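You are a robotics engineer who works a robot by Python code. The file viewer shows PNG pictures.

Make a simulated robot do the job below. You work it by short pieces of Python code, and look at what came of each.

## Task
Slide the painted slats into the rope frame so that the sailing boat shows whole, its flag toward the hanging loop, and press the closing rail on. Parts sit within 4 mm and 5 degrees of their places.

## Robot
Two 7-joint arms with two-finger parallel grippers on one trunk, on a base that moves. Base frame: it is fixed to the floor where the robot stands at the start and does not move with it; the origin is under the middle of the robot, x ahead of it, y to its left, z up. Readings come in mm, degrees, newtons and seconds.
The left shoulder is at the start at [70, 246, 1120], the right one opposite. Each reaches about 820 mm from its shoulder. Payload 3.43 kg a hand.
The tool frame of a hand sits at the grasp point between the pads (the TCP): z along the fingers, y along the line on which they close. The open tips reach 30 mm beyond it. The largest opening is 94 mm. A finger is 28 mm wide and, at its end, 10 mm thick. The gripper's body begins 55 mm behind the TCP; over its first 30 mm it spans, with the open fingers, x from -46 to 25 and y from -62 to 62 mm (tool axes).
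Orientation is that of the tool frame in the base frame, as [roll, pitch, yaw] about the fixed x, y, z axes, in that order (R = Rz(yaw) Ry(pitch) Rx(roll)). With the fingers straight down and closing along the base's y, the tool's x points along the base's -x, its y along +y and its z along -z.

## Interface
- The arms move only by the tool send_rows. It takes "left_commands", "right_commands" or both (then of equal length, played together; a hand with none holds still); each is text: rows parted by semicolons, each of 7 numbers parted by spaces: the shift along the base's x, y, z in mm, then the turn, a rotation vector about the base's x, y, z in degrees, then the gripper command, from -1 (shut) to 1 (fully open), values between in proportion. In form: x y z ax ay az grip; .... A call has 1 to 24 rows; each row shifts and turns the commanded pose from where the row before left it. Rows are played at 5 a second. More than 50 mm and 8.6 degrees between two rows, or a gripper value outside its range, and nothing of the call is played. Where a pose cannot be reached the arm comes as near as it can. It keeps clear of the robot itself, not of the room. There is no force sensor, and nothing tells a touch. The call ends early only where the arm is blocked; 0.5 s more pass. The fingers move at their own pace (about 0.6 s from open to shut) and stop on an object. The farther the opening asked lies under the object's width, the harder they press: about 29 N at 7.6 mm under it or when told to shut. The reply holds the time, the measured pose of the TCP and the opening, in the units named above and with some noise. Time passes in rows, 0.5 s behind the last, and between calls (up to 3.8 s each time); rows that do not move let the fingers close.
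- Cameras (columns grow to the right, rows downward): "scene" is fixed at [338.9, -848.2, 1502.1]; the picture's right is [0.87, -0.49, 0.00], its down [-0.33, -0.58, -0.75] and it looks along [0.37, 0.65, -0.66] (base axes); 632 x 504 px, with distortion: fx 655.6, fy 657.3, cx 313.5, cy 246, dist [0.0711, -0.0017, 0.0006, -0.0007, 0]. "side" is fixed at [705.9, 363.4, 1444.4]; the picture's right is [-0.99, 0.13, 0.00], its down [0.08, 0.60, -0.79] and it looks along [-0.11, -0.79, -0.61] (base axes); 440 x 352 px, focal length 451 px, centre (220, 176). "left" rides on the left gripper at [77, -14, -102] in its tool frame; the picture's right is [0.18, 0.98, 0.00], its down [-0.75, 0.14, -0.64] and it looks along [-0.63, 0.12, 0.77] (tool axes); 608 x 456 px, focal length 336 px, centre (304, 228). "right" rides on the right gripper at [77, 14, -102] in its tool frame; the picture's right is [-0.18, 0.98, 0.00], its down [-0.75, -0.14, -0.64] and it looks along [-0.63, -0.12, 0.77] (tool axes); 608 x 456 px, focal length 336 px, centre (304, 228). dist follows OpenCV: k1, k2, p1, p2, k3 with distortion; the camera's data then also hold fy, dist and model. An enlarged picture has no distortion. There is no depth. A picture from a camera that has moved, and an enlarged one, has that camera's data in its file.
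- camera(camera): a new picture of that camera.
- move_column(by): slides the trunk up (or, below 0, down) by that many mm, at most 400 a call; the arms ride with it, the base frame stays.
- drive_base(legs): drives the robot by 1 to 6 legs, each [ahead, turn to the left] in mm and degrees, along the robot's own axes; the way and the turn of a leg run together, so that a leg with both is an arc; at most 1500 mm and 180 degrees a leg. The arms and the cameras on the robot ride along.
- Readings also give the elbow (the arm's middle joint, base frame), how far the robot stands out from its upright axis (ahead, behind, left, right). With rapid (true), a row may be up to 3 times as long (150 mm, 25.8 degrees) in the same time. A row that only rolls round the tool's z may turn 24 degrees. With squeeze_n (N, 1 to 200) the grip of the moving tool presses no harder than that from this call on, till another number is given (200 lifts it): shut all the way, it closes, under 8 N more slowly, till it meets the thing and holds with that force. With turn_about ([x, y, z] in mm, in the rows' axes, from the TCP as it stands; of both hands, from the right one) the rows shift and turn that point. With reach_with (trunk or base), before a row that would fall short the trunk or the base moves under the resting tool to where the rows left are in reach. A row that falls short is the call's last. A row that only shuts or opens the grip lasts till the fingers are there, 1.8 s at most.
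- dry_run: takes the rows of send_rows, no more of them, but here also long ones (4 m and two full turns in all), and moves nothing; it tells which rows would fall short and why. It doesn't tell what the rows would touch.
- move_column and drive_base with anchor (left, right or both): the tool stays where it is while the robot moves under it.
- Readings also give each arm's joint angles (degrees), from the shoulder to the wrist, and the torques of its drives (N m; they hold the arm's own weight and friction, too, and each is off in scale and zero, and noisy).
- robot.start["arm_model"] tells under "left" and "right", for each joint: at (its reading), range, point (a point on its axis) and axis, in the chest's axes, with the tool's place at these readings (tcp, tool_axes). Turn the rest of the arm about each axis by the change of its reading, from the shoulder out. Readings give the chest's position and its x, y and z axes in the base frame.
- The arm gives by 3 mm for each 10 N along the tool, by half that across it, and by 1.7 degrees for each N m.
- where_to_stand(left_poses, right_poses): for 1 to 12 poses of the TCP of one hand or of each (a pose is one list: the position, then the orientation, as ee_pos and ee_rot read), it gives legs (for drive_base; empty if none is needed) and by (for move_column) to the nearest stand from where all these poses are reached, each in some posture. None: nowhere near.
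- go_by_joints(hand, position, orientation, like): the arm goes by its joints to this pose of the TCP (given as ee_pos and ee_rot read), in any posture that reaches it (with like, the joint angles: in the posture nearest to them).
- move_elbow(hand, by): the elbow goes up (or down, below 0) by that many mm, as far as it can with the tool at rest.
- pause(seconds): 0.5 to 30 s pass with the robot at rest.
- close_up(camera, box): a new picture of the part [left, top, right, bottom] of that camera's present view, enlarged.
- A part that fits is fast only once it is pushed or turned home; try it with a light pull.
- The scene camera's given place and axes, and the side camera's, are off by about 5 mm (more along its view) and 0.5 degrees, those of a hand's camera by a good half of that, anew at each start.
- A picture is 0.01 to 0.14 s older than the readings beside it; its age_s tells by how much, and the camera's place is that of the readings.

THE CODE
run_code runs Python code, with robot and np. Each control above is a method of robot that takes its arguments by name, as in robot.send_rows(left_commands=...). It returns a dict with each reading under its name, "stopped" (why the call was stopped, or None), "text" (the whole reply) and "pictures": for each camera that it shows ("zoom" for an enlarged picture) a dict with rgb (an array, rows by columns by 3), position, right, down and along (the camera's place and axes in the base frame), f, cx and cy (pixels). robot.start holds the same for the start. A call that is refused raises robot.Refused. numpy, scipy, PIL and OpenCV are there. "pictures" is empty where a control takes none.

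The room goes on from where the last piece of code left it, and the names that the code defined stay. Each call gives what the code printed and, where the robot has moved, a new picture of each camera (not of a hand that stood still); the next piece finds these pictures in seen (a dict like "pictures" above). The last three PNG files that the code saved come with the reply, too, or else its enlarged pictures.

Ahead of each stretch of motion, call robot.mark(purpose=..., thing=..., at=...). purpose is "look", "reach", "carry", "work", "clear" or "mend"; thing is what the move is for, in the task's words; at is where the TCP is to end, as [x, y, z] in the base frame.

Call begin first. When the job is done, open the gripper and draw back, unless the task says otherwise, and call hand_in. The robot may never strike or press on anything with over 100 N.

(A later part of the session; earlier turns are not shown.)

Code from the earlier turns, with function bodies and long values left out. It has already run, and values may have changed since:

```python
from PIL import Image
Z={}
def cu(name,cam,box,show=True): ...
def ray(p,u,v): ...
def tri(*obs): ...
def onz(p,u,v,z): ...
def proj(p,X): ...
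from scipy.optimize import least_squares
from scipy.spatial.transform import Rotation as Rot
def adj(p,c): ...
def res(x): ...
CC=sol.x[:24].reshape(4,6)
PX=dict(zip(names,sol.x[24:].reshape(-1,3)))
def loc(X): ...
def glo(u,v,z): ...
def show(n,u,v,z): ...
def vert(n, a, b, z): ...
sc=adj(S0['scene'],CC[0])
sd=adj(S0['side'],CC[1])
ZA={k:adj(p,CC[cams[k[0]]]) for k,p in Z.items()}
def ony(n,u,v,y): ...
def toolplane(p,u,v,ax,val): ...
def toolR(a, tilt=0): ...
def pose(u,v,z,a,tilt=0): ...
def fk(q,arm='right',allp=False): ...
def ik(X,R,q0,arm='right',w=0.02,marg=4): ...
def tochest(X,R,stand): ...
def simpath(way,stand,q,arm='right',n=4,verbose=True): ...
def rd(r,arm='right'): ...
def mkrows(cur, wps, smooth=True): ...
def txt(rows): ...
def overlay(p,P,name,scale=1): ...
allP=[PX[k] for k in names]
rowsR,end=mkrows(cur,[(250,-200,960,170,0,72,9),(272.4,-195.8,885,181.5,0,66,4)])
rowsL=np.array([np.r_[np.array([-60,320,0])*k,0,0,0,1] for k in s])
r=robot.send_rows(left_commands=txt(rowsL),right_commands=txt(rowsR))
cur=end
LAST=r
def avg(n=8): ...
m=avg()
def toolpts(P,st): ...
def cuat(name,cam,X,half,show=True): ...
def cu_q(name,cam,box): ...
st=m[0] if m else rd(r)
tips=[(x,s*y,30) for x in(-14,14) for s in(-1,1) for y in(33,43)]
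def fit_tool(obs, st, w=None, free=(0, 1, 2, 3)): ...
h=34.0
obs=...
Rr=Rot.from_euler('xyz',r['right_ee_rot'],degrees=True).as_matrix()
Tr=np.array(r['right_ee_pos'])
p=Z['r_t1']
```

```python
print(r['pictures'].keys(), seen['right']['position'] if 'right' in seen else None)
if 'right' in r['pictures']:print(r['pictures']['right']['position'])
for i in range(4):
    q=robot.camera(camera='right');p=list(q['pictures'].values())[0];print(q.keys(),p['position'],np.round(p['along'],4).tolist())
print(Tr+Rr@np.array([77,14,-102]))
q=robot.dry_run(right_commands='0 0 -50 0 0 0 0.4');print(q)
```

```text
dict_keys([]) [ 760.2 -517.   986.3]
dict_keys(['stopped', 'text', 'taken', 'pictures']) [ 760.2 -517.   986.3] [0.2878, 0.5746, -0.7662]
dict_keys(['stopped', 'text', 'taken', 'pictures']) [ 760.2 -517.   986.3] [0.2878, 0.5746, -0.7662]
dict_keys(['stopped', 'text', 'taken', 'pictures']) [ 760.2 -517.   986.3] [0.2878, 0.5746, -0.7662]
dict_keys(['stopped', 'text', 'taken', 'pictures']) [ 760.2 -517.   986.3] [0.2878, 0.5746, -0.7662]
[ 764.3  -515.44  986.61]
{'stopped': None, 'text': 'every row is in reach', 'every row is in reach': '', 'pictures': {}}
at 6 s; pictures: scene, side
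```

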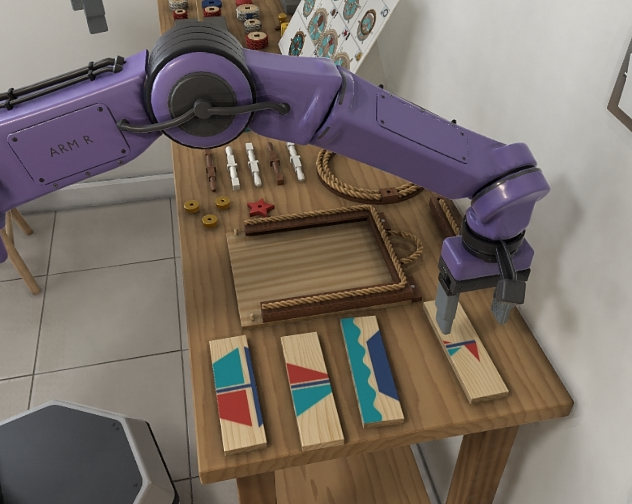

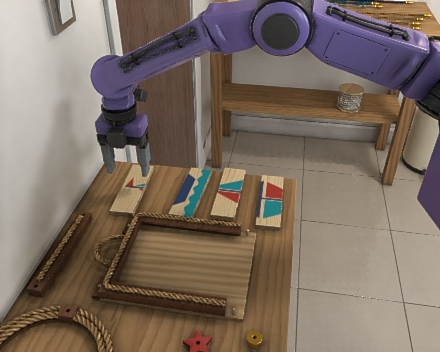

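```python
cur=np.array([275.9,-195.3,883.7,181.5,0,66])
def go(wps,smooth=True,tail=None,**kw):
    global cur,LAST
    rows,end=mkrows(cur,wps,smooth)
    if tail is not None:
        for g in tail:rows=np.vstack([rows,np.r_[np.zeros(6),np.clip(g/47-1,-1,1)]])
        end=end.copy();end[5]=tail[-1]
    assert len(rows)<=24,len(rows)
    r=robot.send_rows(right_commands=txt(rows),**kw);LAST=r;cur=end
    print('stopped',r['stopped'],'t',r['time_s'],'cmd',cur,'read',rd(r),'width',r['right_grip_width'],'q',r['right_joint angles'],'chest z',r['chest position'][2])
    if r['stopped']:print(r['text'])
    return r
def mark(p,t,u,v,z):robot.mark(purpose=p,thing=t,at=[round(float(x),1) for x in glo(u,v,z)])
mark('reach','painted slat with the flag',272.4,-195.8,831.7)
r=go([(272.4,-195.8,848,181.5,0,66,2),(272.4,-195.8,831.7,181.5,0,66,2)],tail=[36])
p=cuat('s_g','scene',glo(272,-196,815),60);p=cuat('d_g','side',glo(272,-196,815),40)
```

```text
stopped None t 7.4 cmd [ 272.4 -195.8  831.7  181.5    0.    36. ] read [ 270.63 -195.99  832.9   181.63    0.1    -0.1 ] width 49.2 q [108.3, 15.6, -12.5, 50.9, 26.8, -66.9, -79.3] chest z 1119.4
at 7 s; pictures: scene, right, side, s_g.png, d_g.png
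```

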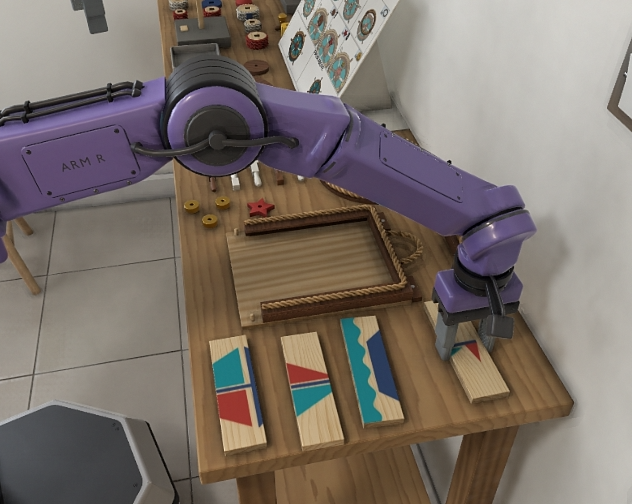

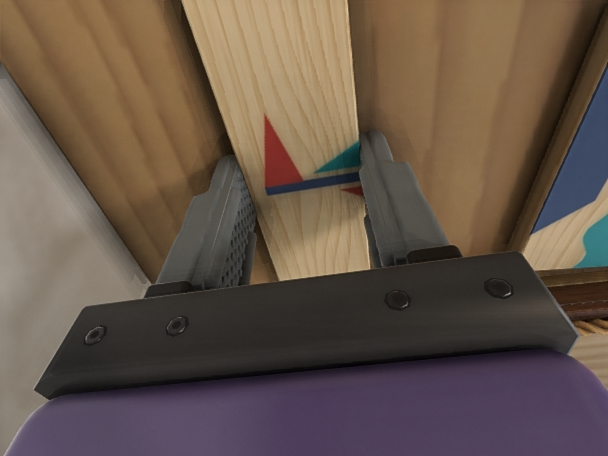

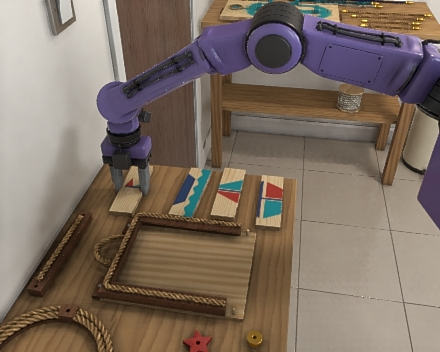

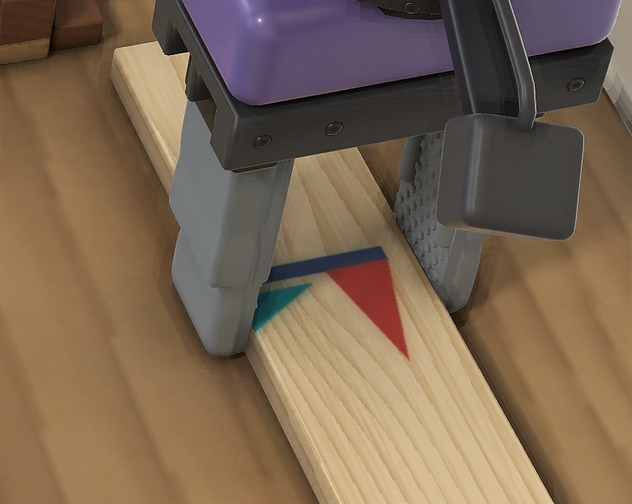

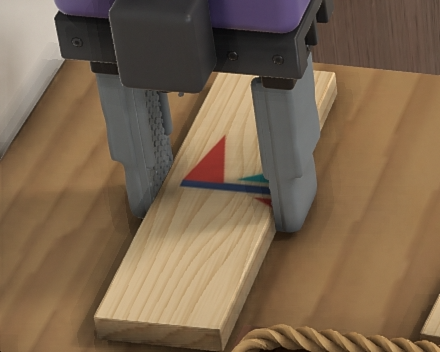

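```python
mark('carry','painted slat with the flag',175,0,838.5)
r=go([(268,-192,878,181.5,0,36,2),(10,-8,885,180,0,36,8),(-22,0,868,180,0,36,2),(-22,0,843,180,0,36,2)])
def mouth(tag):
    cuat('s_m1'+tag,'scene',glo(0,78,812),42);cuat('s_m2'+tag,'scene',glo(0,-82,812),42)
    cuat('d_m1'+tag,'side',glo(0,82,812),36,False);cuat('d_m2'+tag,'side',glo(0,-78,812),36,False)
    Image.fromarray(np.hstack([Z['d_m1'+tag]['rgb'],Z['d_m2'+tag]['rgb']])).save('d_m'+tag+'.png')
mouth('D')
```

```text
stopped None t 10.9 cmd [-22.   0. 843. 180.   0.  36.] read [-23.64  -1.38 844.1  180.03   0.1    0.1 ] width 49.2 q [146.5, -13.8, 8.6, 125.0, 25.0, -23.7, -69.8] chest z 1121.0
at 11 s; pictures: scene, right, side, s_m1D.png, s_m2D.png, d_mD.png
```

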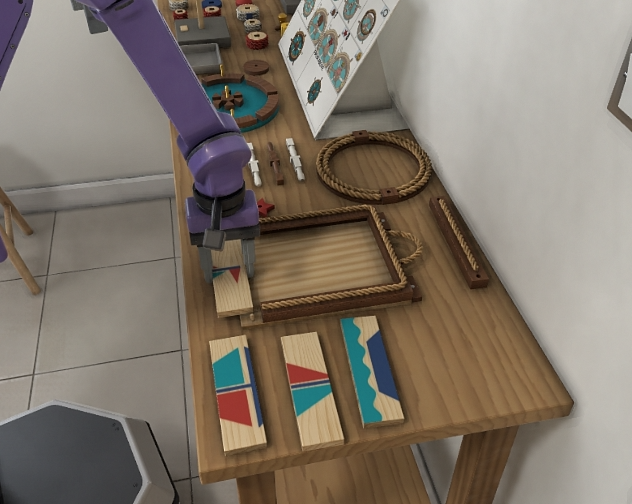

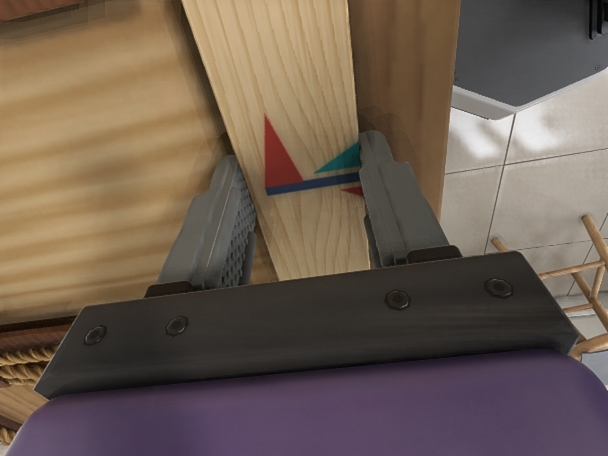

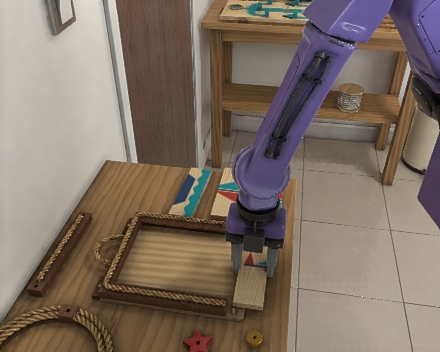

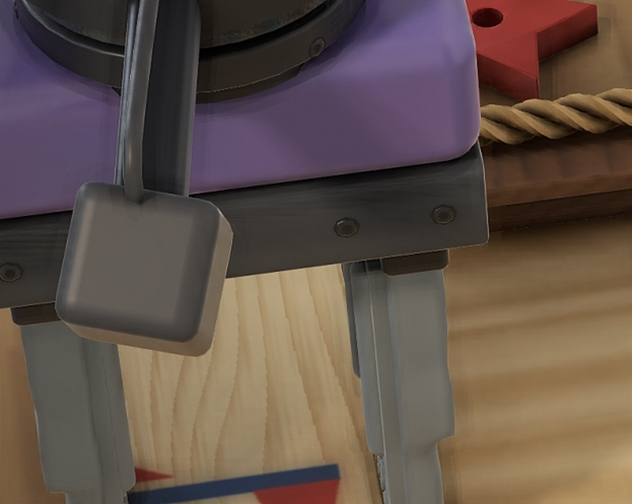

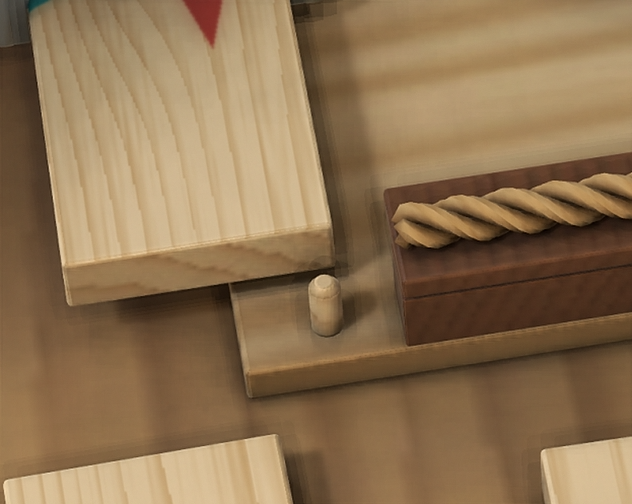

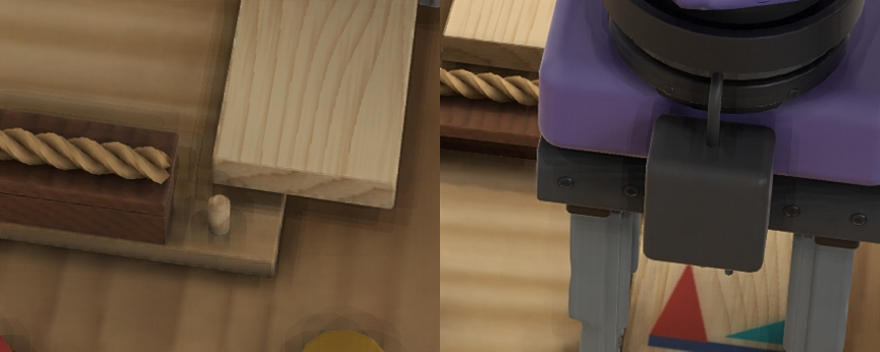

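```python
def fit_obj(obs,x0,free=(0,1,2,3)):
    # x: u,v,z,yaw,rollU,pitchV ; points in object axes (u,v,z)
    def P(x,p):
        q=Rot.from_euler('xyz',[x[4],x[5],x[3]],degrees=True).apply(p)+x[:3];return glo(*q)
    def f(d):
        x=np.array(x0,float);x[list(free)]+=d;o=[]
        for n,u,v,p in obs:
            q=ZA[n];X=P(x,p);o+=list((proj(q,X)[0]-[u,v])*np.linalg.norm(X-q['position'])/q['f'])
        return o
    s=least_squares(f,np.zeros(len(free)));x=np.array(x0,float);x[list(free)]+=s.x
    print('pose',x,'res',np.array(s.fun));return x
a,b=24.9,84.05
obs=[('s_m2D',63,266,(-a,-b,0)),('s_m2D',332,227,(a,-b,0)),('s_m2D',68,306,(-a,-b,-10)),('s_m2D',334,267,(a,-b,-10)),
     ('d_m1D',213,161,(a,b,0)),('d_m1D',397,181,(-a,b,0)),('d_m1D',214,185,(a,b,-10)),('d_m1D',393,208,(-a,b,-10))]
x=fit_obj(obs,[-22,0,821,0,0,0])
print('pegs',loc(onz(ZA['s_m2D'],324,282,818.3)),loc(onz(ZA['d_m1D'],219,200,818.3)))
print('plate',loc(onz(ZA['s_m2D'],245,371,806.4)),loc(onz(ZA['d_m1D'],276,264,806.4)))
```

```text
pose [-21.78  -0.32 822.45   0.01   0.     0.  ] res [ 0.11  0.44 -0.1   0.2   0.14 -0.22  0.12 -0.47  0.36 -0.43 -0.28  1.25 -0.09 -0.82  0.27  0.01]
pegs [  0.22 -93.67 818.3 ] [  0.25  93.55 818.3 ]
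plate [ -16.34 -101.81  806.4 ] [-16.91 102.65 806.4 ]
at 11 s; pictures: none, as the robot has not moved
```

```python
r=go([(-20,0.3,838.0,180,0,36,1),(-6,0.3,838.0,180,0,36,2),(18,0.3,838.0,180,0,36,2)])
def mouth(tag,u=0):
    cuat('s_m2'+tag,'scene',glo(u,-82,812),45)
    cuat('d_m1'+tag,'side',glo(u,82,812),38)
mouth('D2',10)
```

```text
stopped None t 12.5 cmd [ 18.    0.3 838.  180.    0.   36. ] read [ 15.16   0.6  840.1  180.03  -0.    -0.  ] width 49.2 q [141.5, -12.8, 5.0, 117.0, 24.0, -28.1, -69.2] chest z 1119.2
at 12 s; pictures: scene, right, side, s_m2D2.png, d_m1D2.png
```

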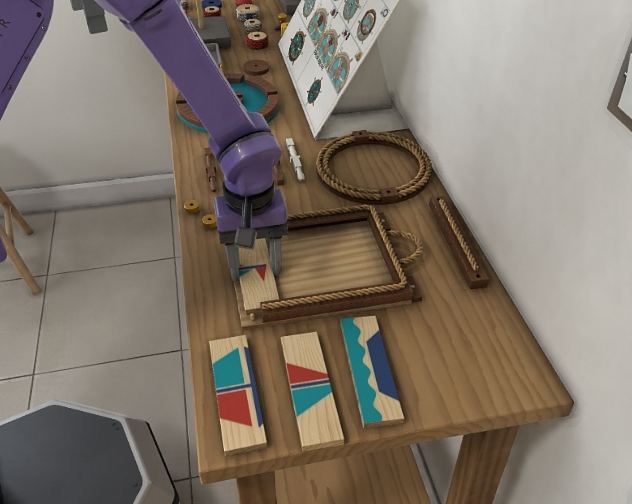

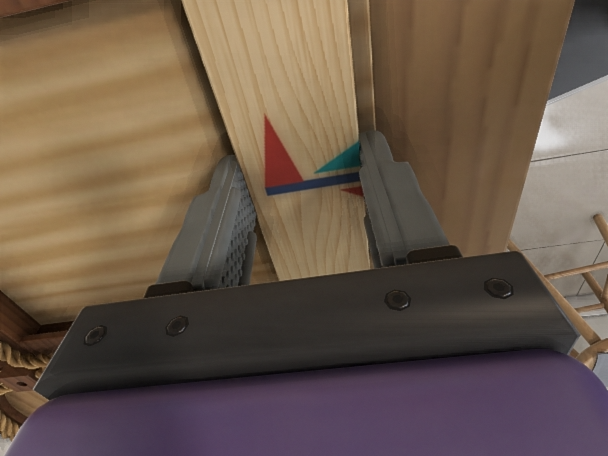

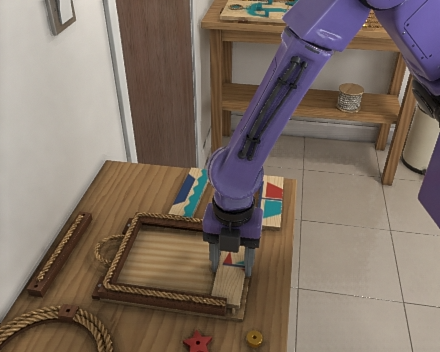

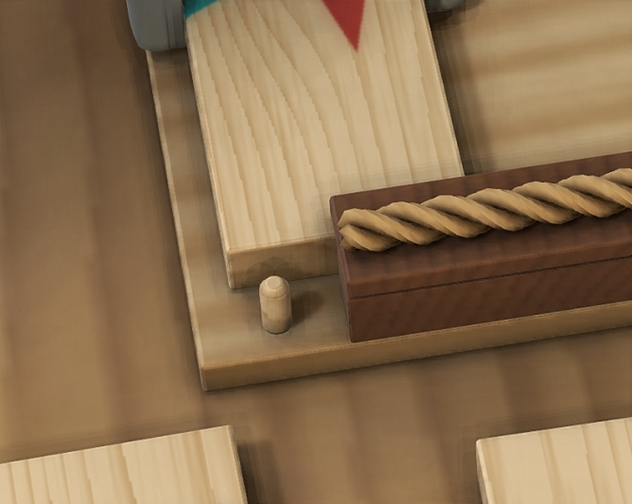

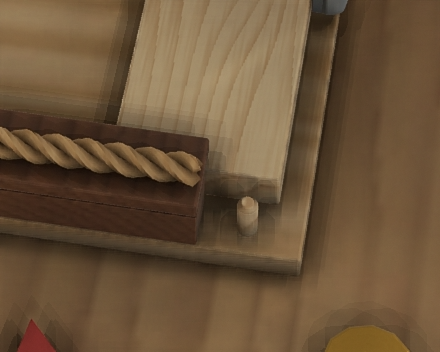

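```python
print('pegs',loc(onz(ZA['s_m2D2'],274,283,818.3)),loc(onz(ZA['d_m1D2'],247,202,818.3)))
r=go([(160,0.3,838.3,180,0,36,7),(174,0.3,838.2,180,0,36,1)])
cuat('s_e','scene',glo(175,-20,812),70);cuat('d_e','side',glo(175,20,812),55);cuat('s_m2x','scene',glo(0,-82,812),45)
```

```text
pegs [  0.19 -93.47 818.3 ] [  0.51  93.69 818.3 ]
stopped None t 14.7 cmd [174.    0.3 838.2 180.    0.   36. ] read [172.8   -0.47 839.7  179.93  -0.     0.  ] width 49.2 q [122.5, -5.9, -3.6, 79.1, 22.5, -51.1, -62.8] chest z 1119.2
at 15 s; pictures: scene, right, side, s_e.png, d_e.png, s_m2x.png
```

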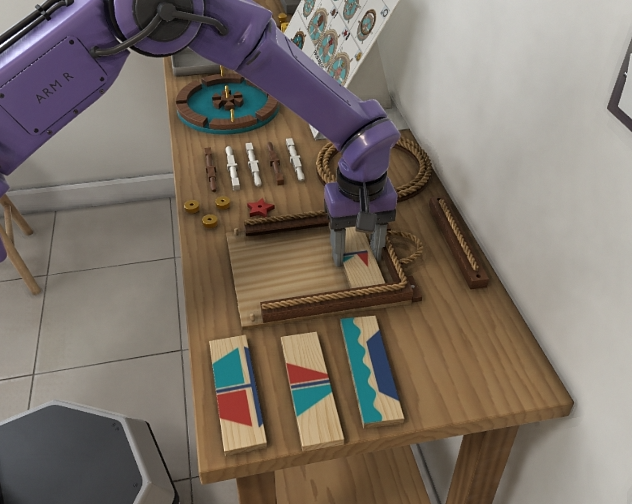

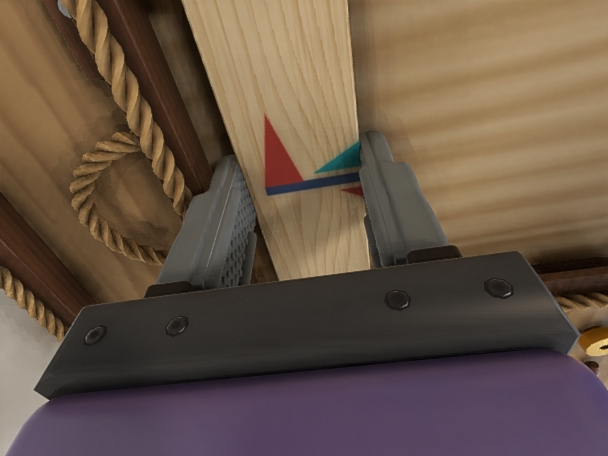

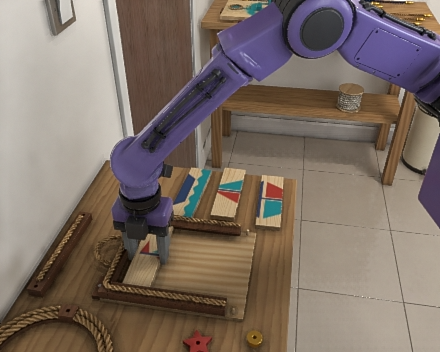

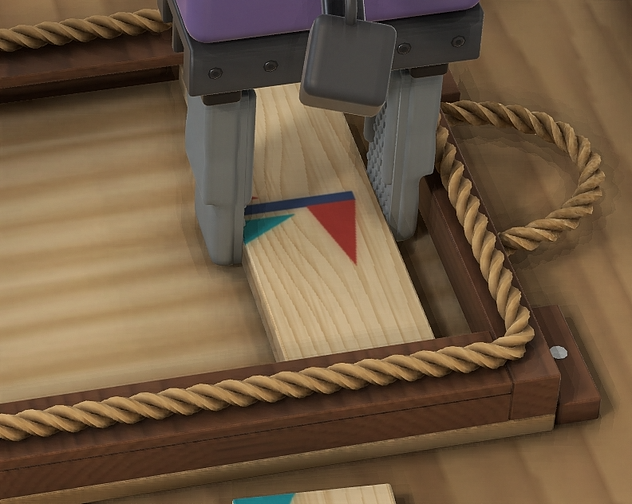

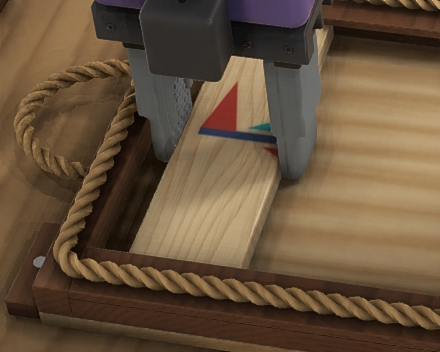

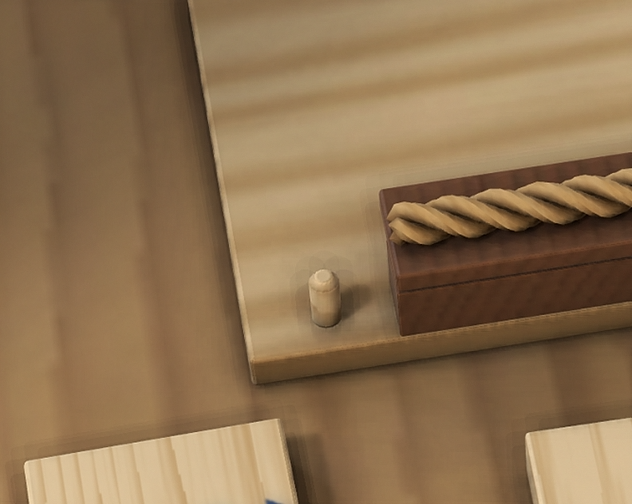

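```python
print('peg',loc(onz(ZA['s_m2x'],323,276,818.3)), 'flag',loc(onz(ZA['s_e'],356,265,817)))
def grip(w,n=1):
    global cur
    r=robot.send_rows(right_commands=txt([np.r_[np.zeros(6),np.clip(w/47-1,-1,1)]]*n));cur[5]=w;print('width',r['right_grip_width'],r['stopped']);return r
mark('clear','painted slat with the flag',173,0,875)
r=go([(174,0.3,838.2,180,0,55,1),(174,0.3,838.2,180,0,55,1),(173.5,0.3,852,180,0,55,1),(172,0,876,180,0,55,1)],smooth=False)
mark('reach','painted slat with the upper sails',57.2,-219.1,831.1)
r=go([(150,-45,886,180,0,66,2),(62,-208,880,179.1,0,66,5),(57.2,-219.1,852,179.1,0,66,2),(57.2,-219.1,831.1,179.1,0,66,2)],tail=[36])
p=cuat('s_g','scene',glo(57,-219,815),75);p=cuat('d_g','side',glo(57,-219,815),40)
```

```text
peg [  0.18 -93.44 818.3 ] flag [184.06 -32.35 817.  ]
stopped None t 16.6 cmd [172.   0. 876. 180.   0.  55.] read [171.33   0.53 873.2  179.93  -0.     0.  ] width 54.9 q [127.6, -5.8, -3.1, 81.2, 22.7, -54.4, -61.2] chest z 1121.4
stopped None t 19.9 cmd [  57.2 -219.1  831.1  179.1    0.    36. ] read [  56.75 -221.38  830.8   178.93    0.1     0.2 ] width 49.1 q [141.2, 15.6, -19.9, 115.9, 9.6, -26.1, -92.9] chest z 1121.6
at 20 s; pictures: scene, right, side, s_g.png, d_g.png
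```

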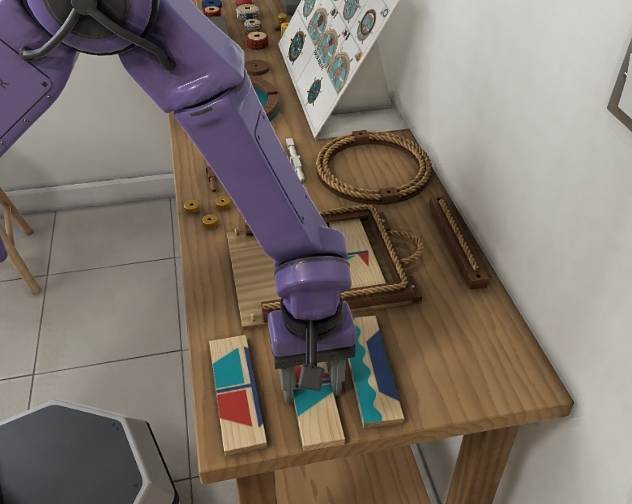

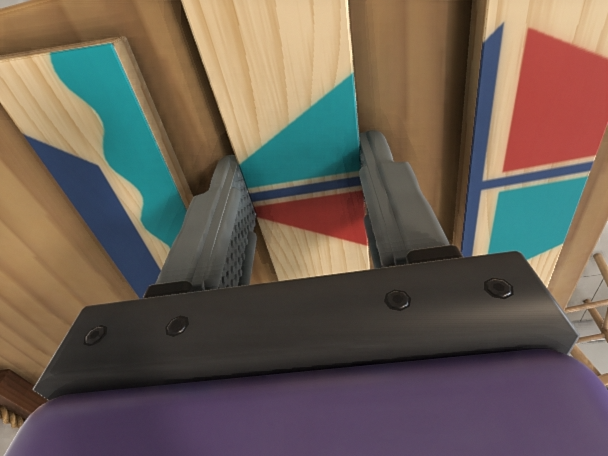

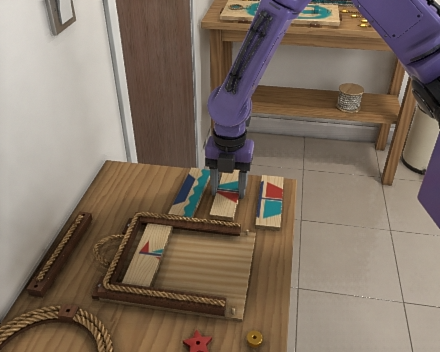

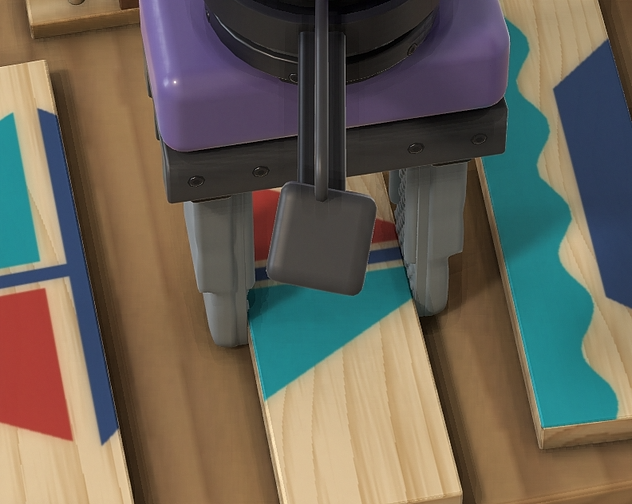

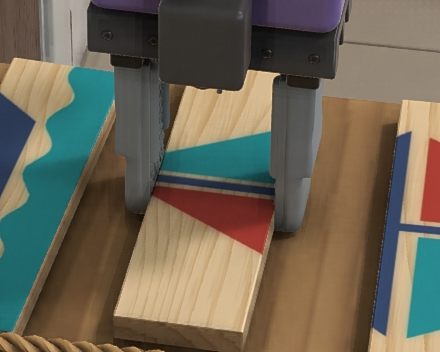

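```python
mark('carry','painted slat with the upper sails',127,0,838.2)
r=go([(55,-216,878,179.1,0,36,2),(-18,-10,882,180,0,36,6),(-22,-1,866,180,0,36,1),(-22,-1,843,180,0,36,2)])
mouth('B',-12)
```

```text
stopped None t 22.9 cmd [-22.  -1. 843. 180.   0.  36.] read [-23.43  -2.05 843.   179.83  -0.1   -0.1 ] width 49.1 q [146.2, -12.9, 8.6, 125.0, 22.7, -23.5, -68.0] chest z 1119.3
at 23 s; pictures: scene, right, side, s_m2B.png, d_m1B.png
```

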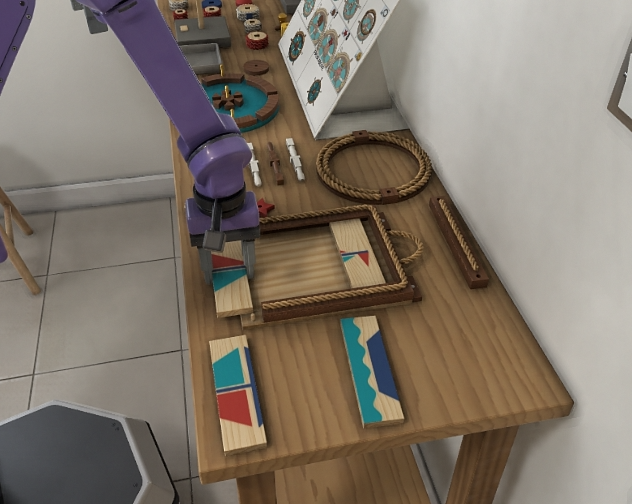

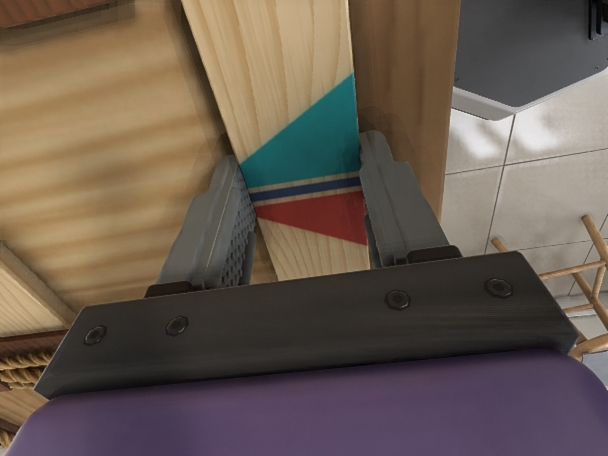

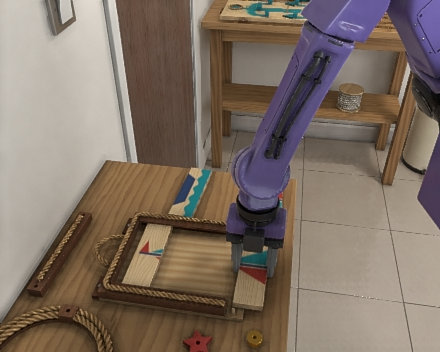

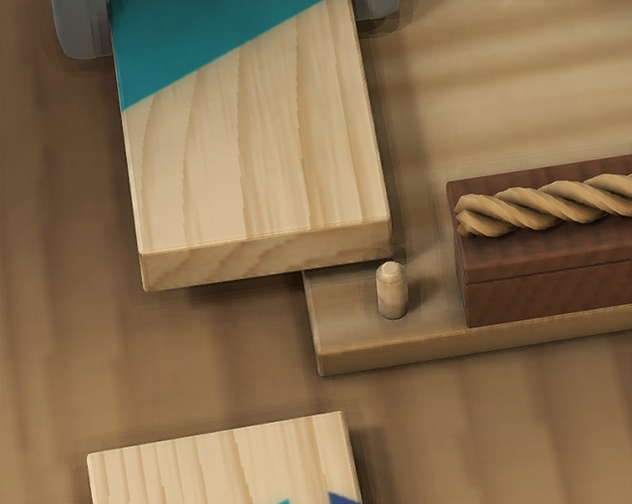

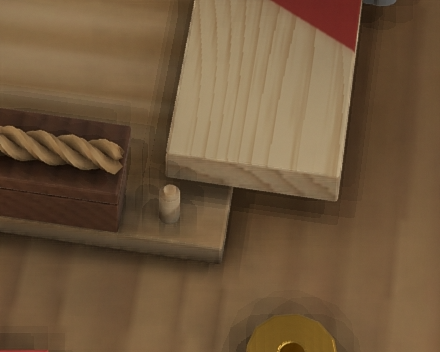

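```python
def slatfit(tag,s,d):
    a,b=24.9,84.05
    obs=[('s_m2'+tag,*s[0],(-a,-b,0)),('s_m2'+tag,*s[1],(a,-b,0)),('s_m2'+tag,*s[2],(-a,-b,-10)),('s_m2'+tag,*s[3],(a,-b,-10)),
     ('d_m1'+tag,*d[0],(a,b,0)),('d_m1'+tag,*d[1],(-a,b,0)),('d_m1'+tag,*d[2],(a,b,-10)),('d_m1'+tag,*d[3],(-a,b,-10))]
    return fit_obj(obs,[-22,0,821,0,0,0])
x=slatfit('B',[(139,254),(389,218),(144,291),(391,255)],[(166,155),(341,175),(167,178),(337,201)])
print('pegs',loc(onz(ZA['s_m2B'],391,268,818.3)),loc(onz(ZA['d_m1B'],170,190,818.3)))
cuat('s_e','scene',glo(175,0,812),70);
```

```text
pose [-22.02   0.32 822.09  -0.32   0.     0.  ] res [ 0.01  0.34  0.04  0.23 -0.02 -0.26  0.24 -0.37  0.37 -0.36 -0.31  1.27 -0.09 -0.81  0.31 -0.06]
pegs [  1.23 -93.47 818.3 ] [  1.07  93.61 818.3 ]
at 23 s; pictures: s_e.png
```

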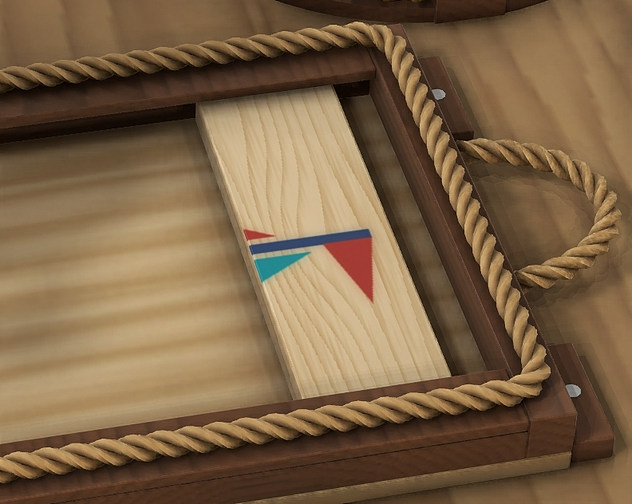

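```python
for a in [(197,104),(302,399),(331,86),(451,376)]:print(loc(onz(ZA['s_e'],*a,816.4)))
print(loc(onz(ZA['s_e'],370,94,806.4)),loc(onz(ZA['s_e'],487,369,806.4)))
r=go([(-20,-1.2,838.3,180.2,0,36,1),(-6,-1.2,838.3,180.2,0,36,2),(18,-1.2,838.3,180.2,0,36,2),(108,-1.2,838.5,180.2,0,36,4),(127,-1.2,838.5,180.2,0,36,2)])
cuat('s_e','scene',glo(160,-20,812),70);cuat('d_e','side',glo(160,20,812),55);cuat('s_m2x','scene',glo(0,-82,812),45)
```

```text
[150.93  81.4  816.4 ]
[151.04 -70.6  816.4 ]
[200.81  81.52 816.4 ]
[201.13 -70.26 816.4 ]
[217.23  85.84 806.4 ] [217.32 -60.06 806.4 ]
stopped None t 25.7 cmd [127.   -1.2 838.5 180.2   0.   36. ] read [125.28  -1.74 838.5  180.43  -0.1   -0.  ] width 49.1 q [129.2, -8.2, -1.9, 92.5, 22.3, -43.2, -65.7] chest z 1119.6
at 26 s; pictures: scene, right, side, s_e.png, d_e.png, s_m2x.png
```

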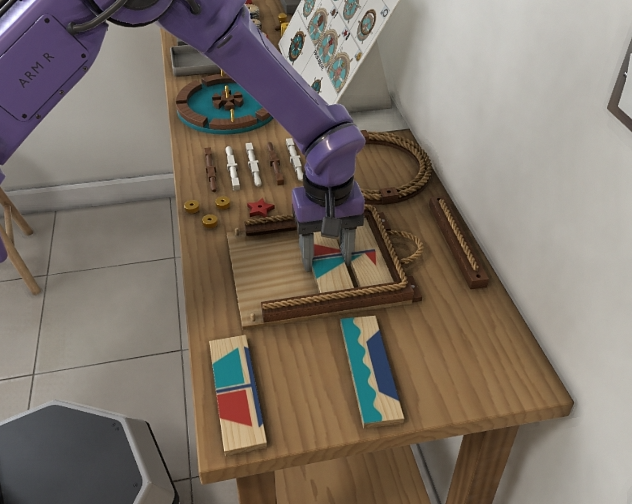

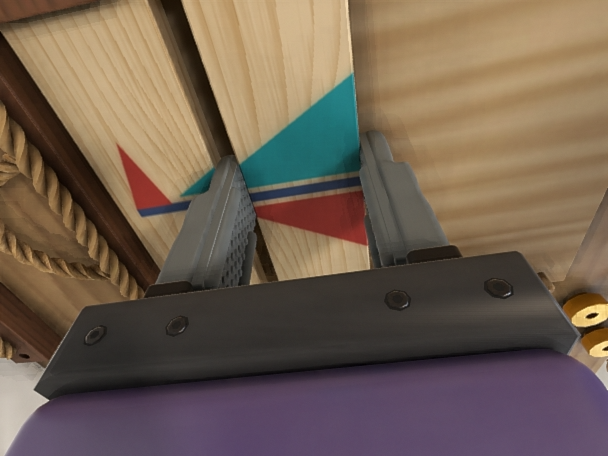

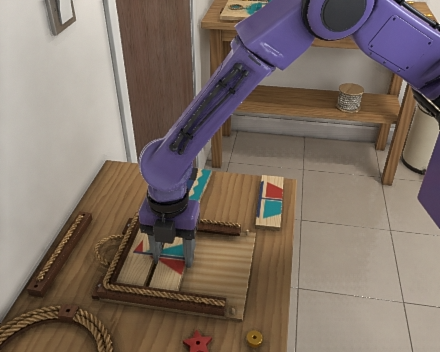

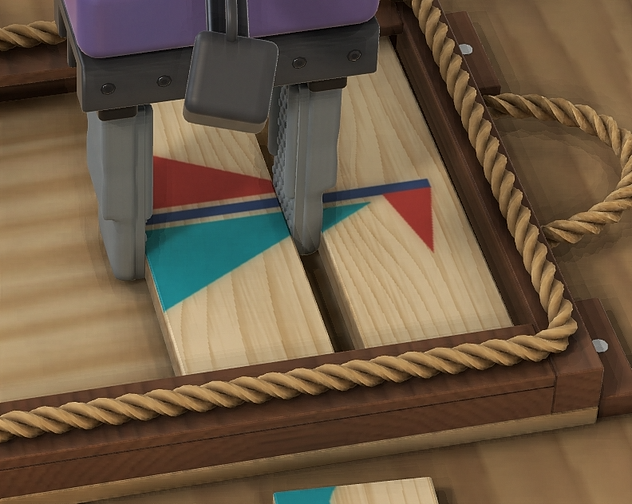

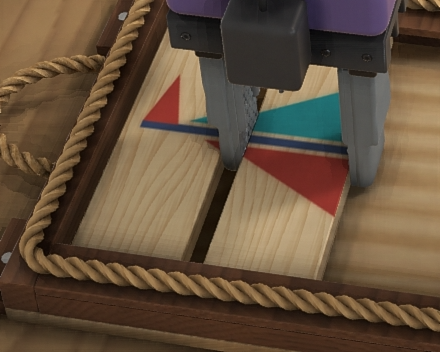

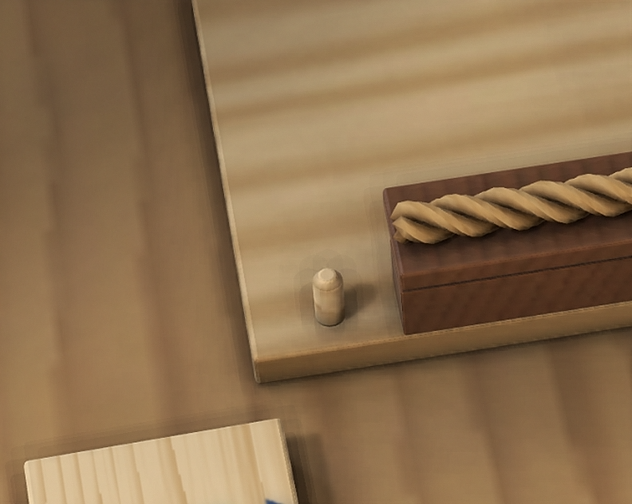

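```python
mark('clear','painted slat with the upper sails',126,-1,876)
r=go([(126.5,-1.2,838.5,180.2,0,55,1),(126.5,-1.2,838.5,180.2,0,55,1),(126,-1.2,852,180.2,0,55,1),(126,-1.2,876,180.2,0,55,1)],smooth=False)
wps=[(100,-50,888,138,0,66,5),(-20,-190,888,26.5,0,66,13),(-35.8,-205.7,862,1.2,0,66,3)]
rows,_=mkrows(cur,wps);print(np.abs(rows[:,5]).max(),len(rows))
d=robot.dry_run(right_commands=txt(rows));print(d['text'])
if d['text'].startswith('every row'):
    mark('reach','painted slat with the lower sails',-35.8,-205.7,831)
    r=go(wps)
    p=cuat('s_t1','scene',glo(-36,-206,835),70);p=cuat('d_t1','side',glo(-36,-206,835),38)
```

```text
stopped None t 27.4 cmd [126.   -1.2 876.  180.2   0.   55. ] read [126.15  -2.52 874.8  180.33   0.1    0.  ] width 55.1 q [134.5, -8.6, -2.3, 94.0, 24.2, -47.6, -65.0] chest z 1119.3
8.576923076923093 22
every row is in reach
stopped None t 32.2 cmd [ -35.8 -205.7  862.     1.2    0.    66. ] read [ -35.6  -207.55  864.8     1.13   -0.     -0.  ] width 66.1 q [146.1, -10.5, -28.2, 137.5, 66.8, -32.1, 39.6] chest z 1119.5
at 32 s; pictures: scene, right, side, s_t1.png, d_t1.png
```

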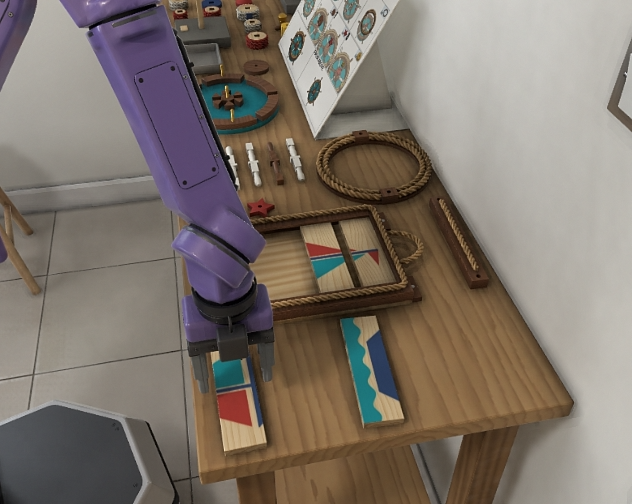

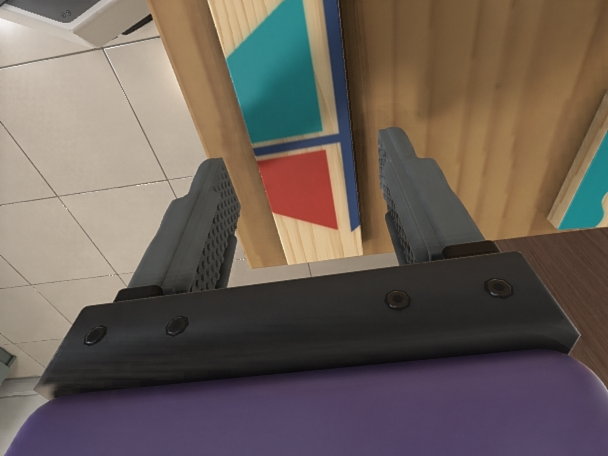

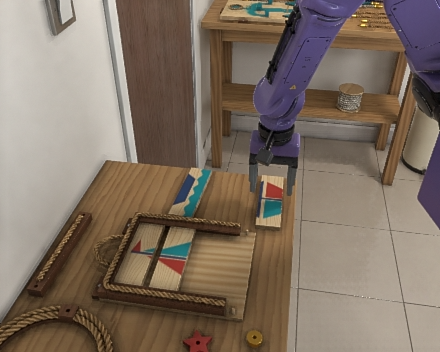

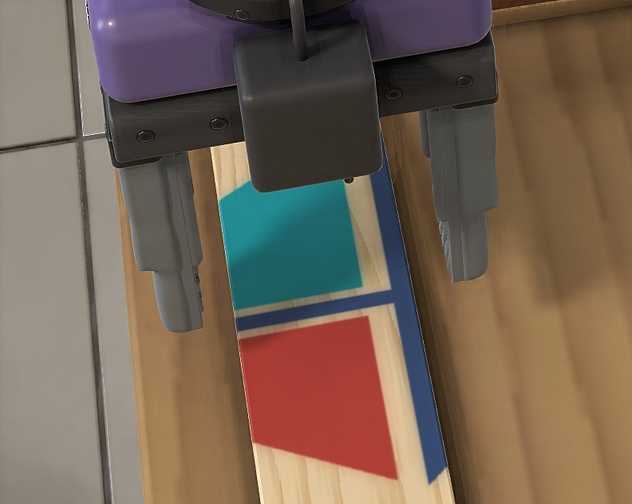

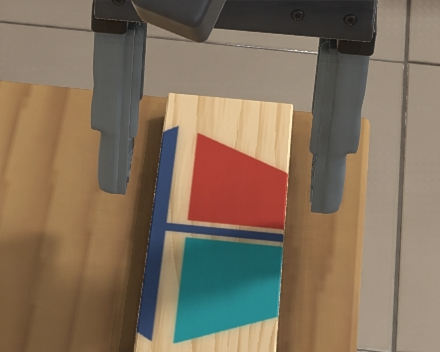

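```python
obs=[('s_t1',201,329,(-14,-34,30)),('s_t1',454,282,(-14,34,30)),('d_t1',125,194,(14,34,30)),('d_t1',311,212,(14,-34,30))]
print(fit_tool(obs,cur))
```

```text
(array([ 0.62, -2.46,  1.73, -0.29]), array([ 0.65, -0.26, -0.28,  0.21,  0.24, -0.04,  0.16,  0.04]))
at 32 s; pictures: none, as the robot has not moved
```

```python
r=go([(-36.4,-203.4,846,1.3,0,66,1),(-36.4,-203.4,830.1,1.3,0,66,2)],tail=[36])
wps=[(-35,-202,862,1.3,0,36,1),(-30,-192,882,9,0,36,1),(-18,-8,884,171.6,0,36,19),(-22,-0.5,868,180,0,36,1)]
rows,_=mkrows(cur,wps);print(np.abs(rows[:,5]).max(),len(rows))
print(robot.dry_run(right_commands=txt(rows))['text'])
```

```text
stopped None t 33.9 cmd [ -36.4 -203.4  830.1    1.3    0.    36. ] read [ -36.94 -204.31  831.3     1.23   -0.3    -0.11] width 49.1 q [141.1, -4.9, -25.1, 135.7, 70.4, -24.5, 32.2] chest z 1119.4
8.557894736842133 23
every row is in reach
at 34 s; pictures: scene, right, side
```

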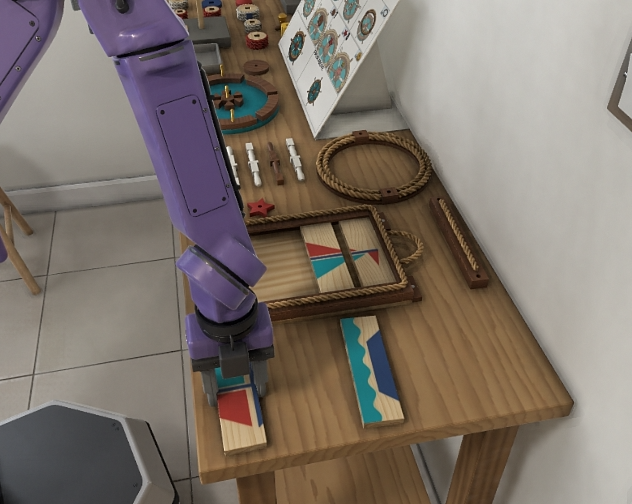

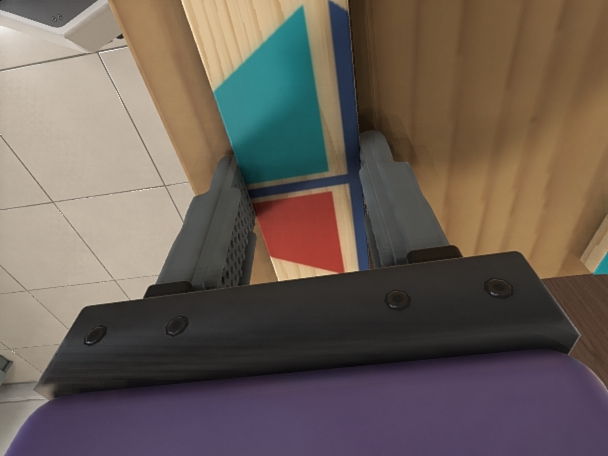

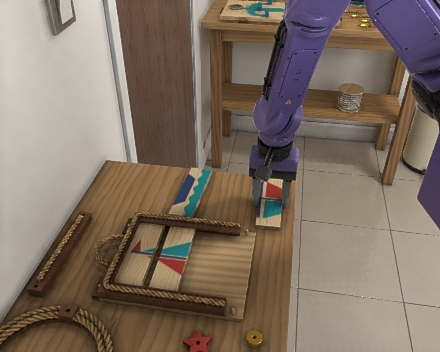

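```python
mark('carry','painted slat with the lower sails',78,0,838.2)
r=go(wps)
r=go([(-22,0,843,180,0,36,2)])
mouth('A',-12)
```

```text
stopped None t 39.0 cmd [-22.   -0.5 868.  180.    0.   36. ] read [-22.05  -2.76 868.8  180.03  -0.1    0.1 ] width 49.1 q [149.8, -5.8, 11.3, 125.9, 5.3, -27.2, -51.7] chest z 1119.5
stopped None t 40.1 cmd [-22.   0. 843. 180.   0.  36.] read [-25.78  -0.27 843.9  180.03  -0.1    0.1 ] width 49.1 q [145.1, -7.0, 11.1, 124.9, 4.1, -22.8, -52.5] chest z 1119.5
at 40 s; pictures: scene, right, side, s_m2A.png, d_m1A.png
```

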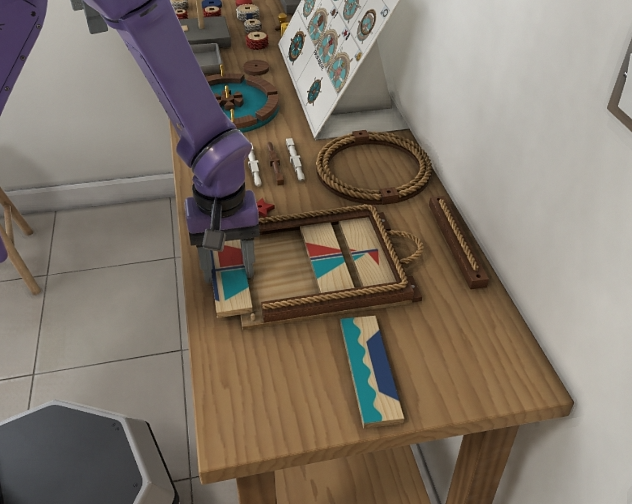

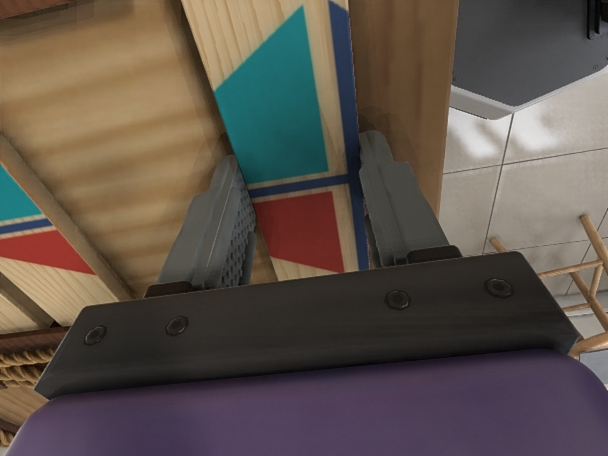

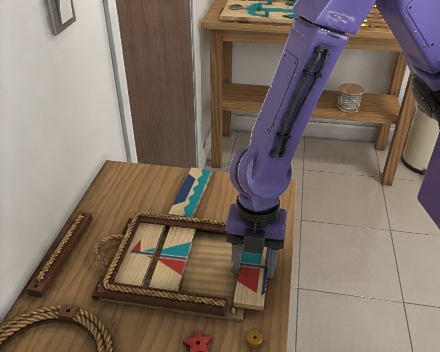

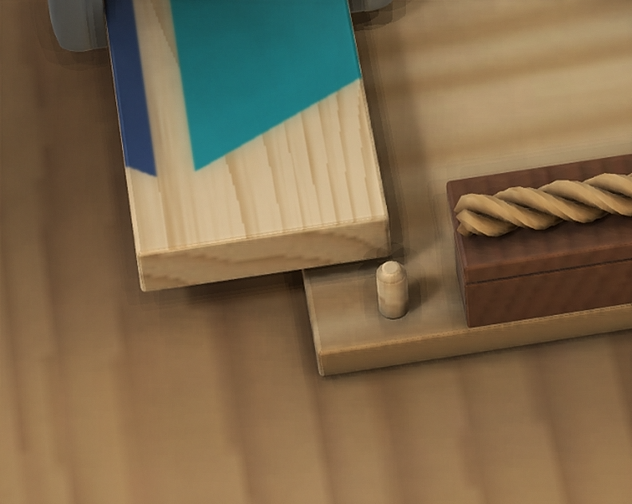

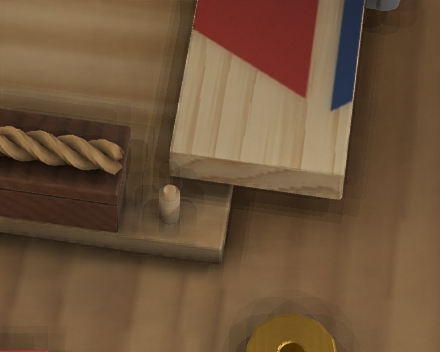

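```python
x=slatfit('A',[(137,253),(387,217),(142,291),(389,255)],[(170,153),(345,174),(171,176),(341,199)])
print('pegs',loc(onz(ZA['s_m2A'],392,268,818.3)),loc(onz(ZA['d_m1A'],170,190,818.3)))
cuat('s_e','scene',glo(160,0,812),70);
```

```text
pose [-22.77  -0.02 822.69  -0.1    0.     0.  ] res [-0.03  0.51  0.02  0.26 -0.06 -0.28  0.23 -0.54  0.32 -0.21 -0.31  0.96 -0.15 -0.65  0.3  -0.07]
pegs [  1.42 -93.51 818.3 ] [  1.07  93.61 818.3 ]
at 40 s; pictures: s_e.png
```

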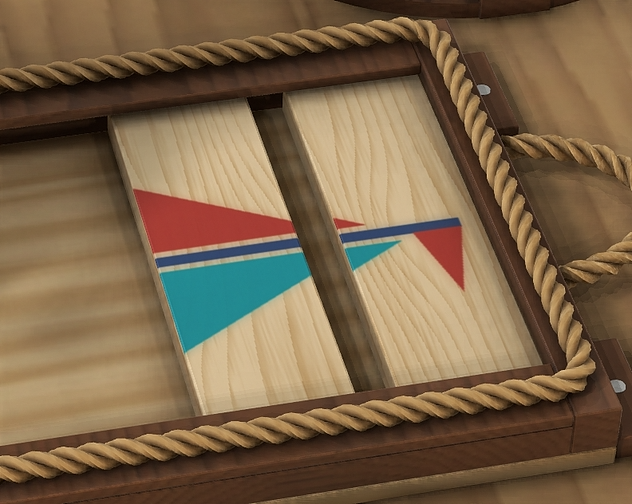

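```python
for a in [(109,117),(203,414),(247,98),(353,393),(284,94),(388,387),(419,74),(541,366)]:print(loc(onz(ZA['s_e'],*a,816.4)))
r=go([(-20,0,837.8,180.1,0,36,1),(-6,0,837.8,180.1,0,36,2),(18,0,837.8,180.1,0,36,2),(60,0,837.9,180.1,0,36,2),(77.5,0,838,180.1,0,36,2)])
cuat('s_e','scene',glo(130,-20,812),85);cuat('d_e','side',glo(130,20,812),65);
```

```text
[102.19  81.43 816.4 ]
[103.68 -69.78 816.4 ]
[152.91  81.8  816.4 ]
[153.12 -70.38 816.4 ]
[166.49  81.3  816.4 ]
[164.89 -70.04 816.4 ]
[217.26  82.45 816.4 ]
[216.24 -70.85 816.4 ]
stopped None t 42.5 cmd [ 77.5   0.  838.  180.1   0.   36. ] read [ 77.2   -0.57 839.8  180.03  -0.2    0.1 ] width 49.1 q [134.6, -2.0, 6.0, 104.1, 3.8, -35.7, -53.3] chest z 1119.5
at 43 s; pictures: scene, right, side, s_e.png, d_e.png
```

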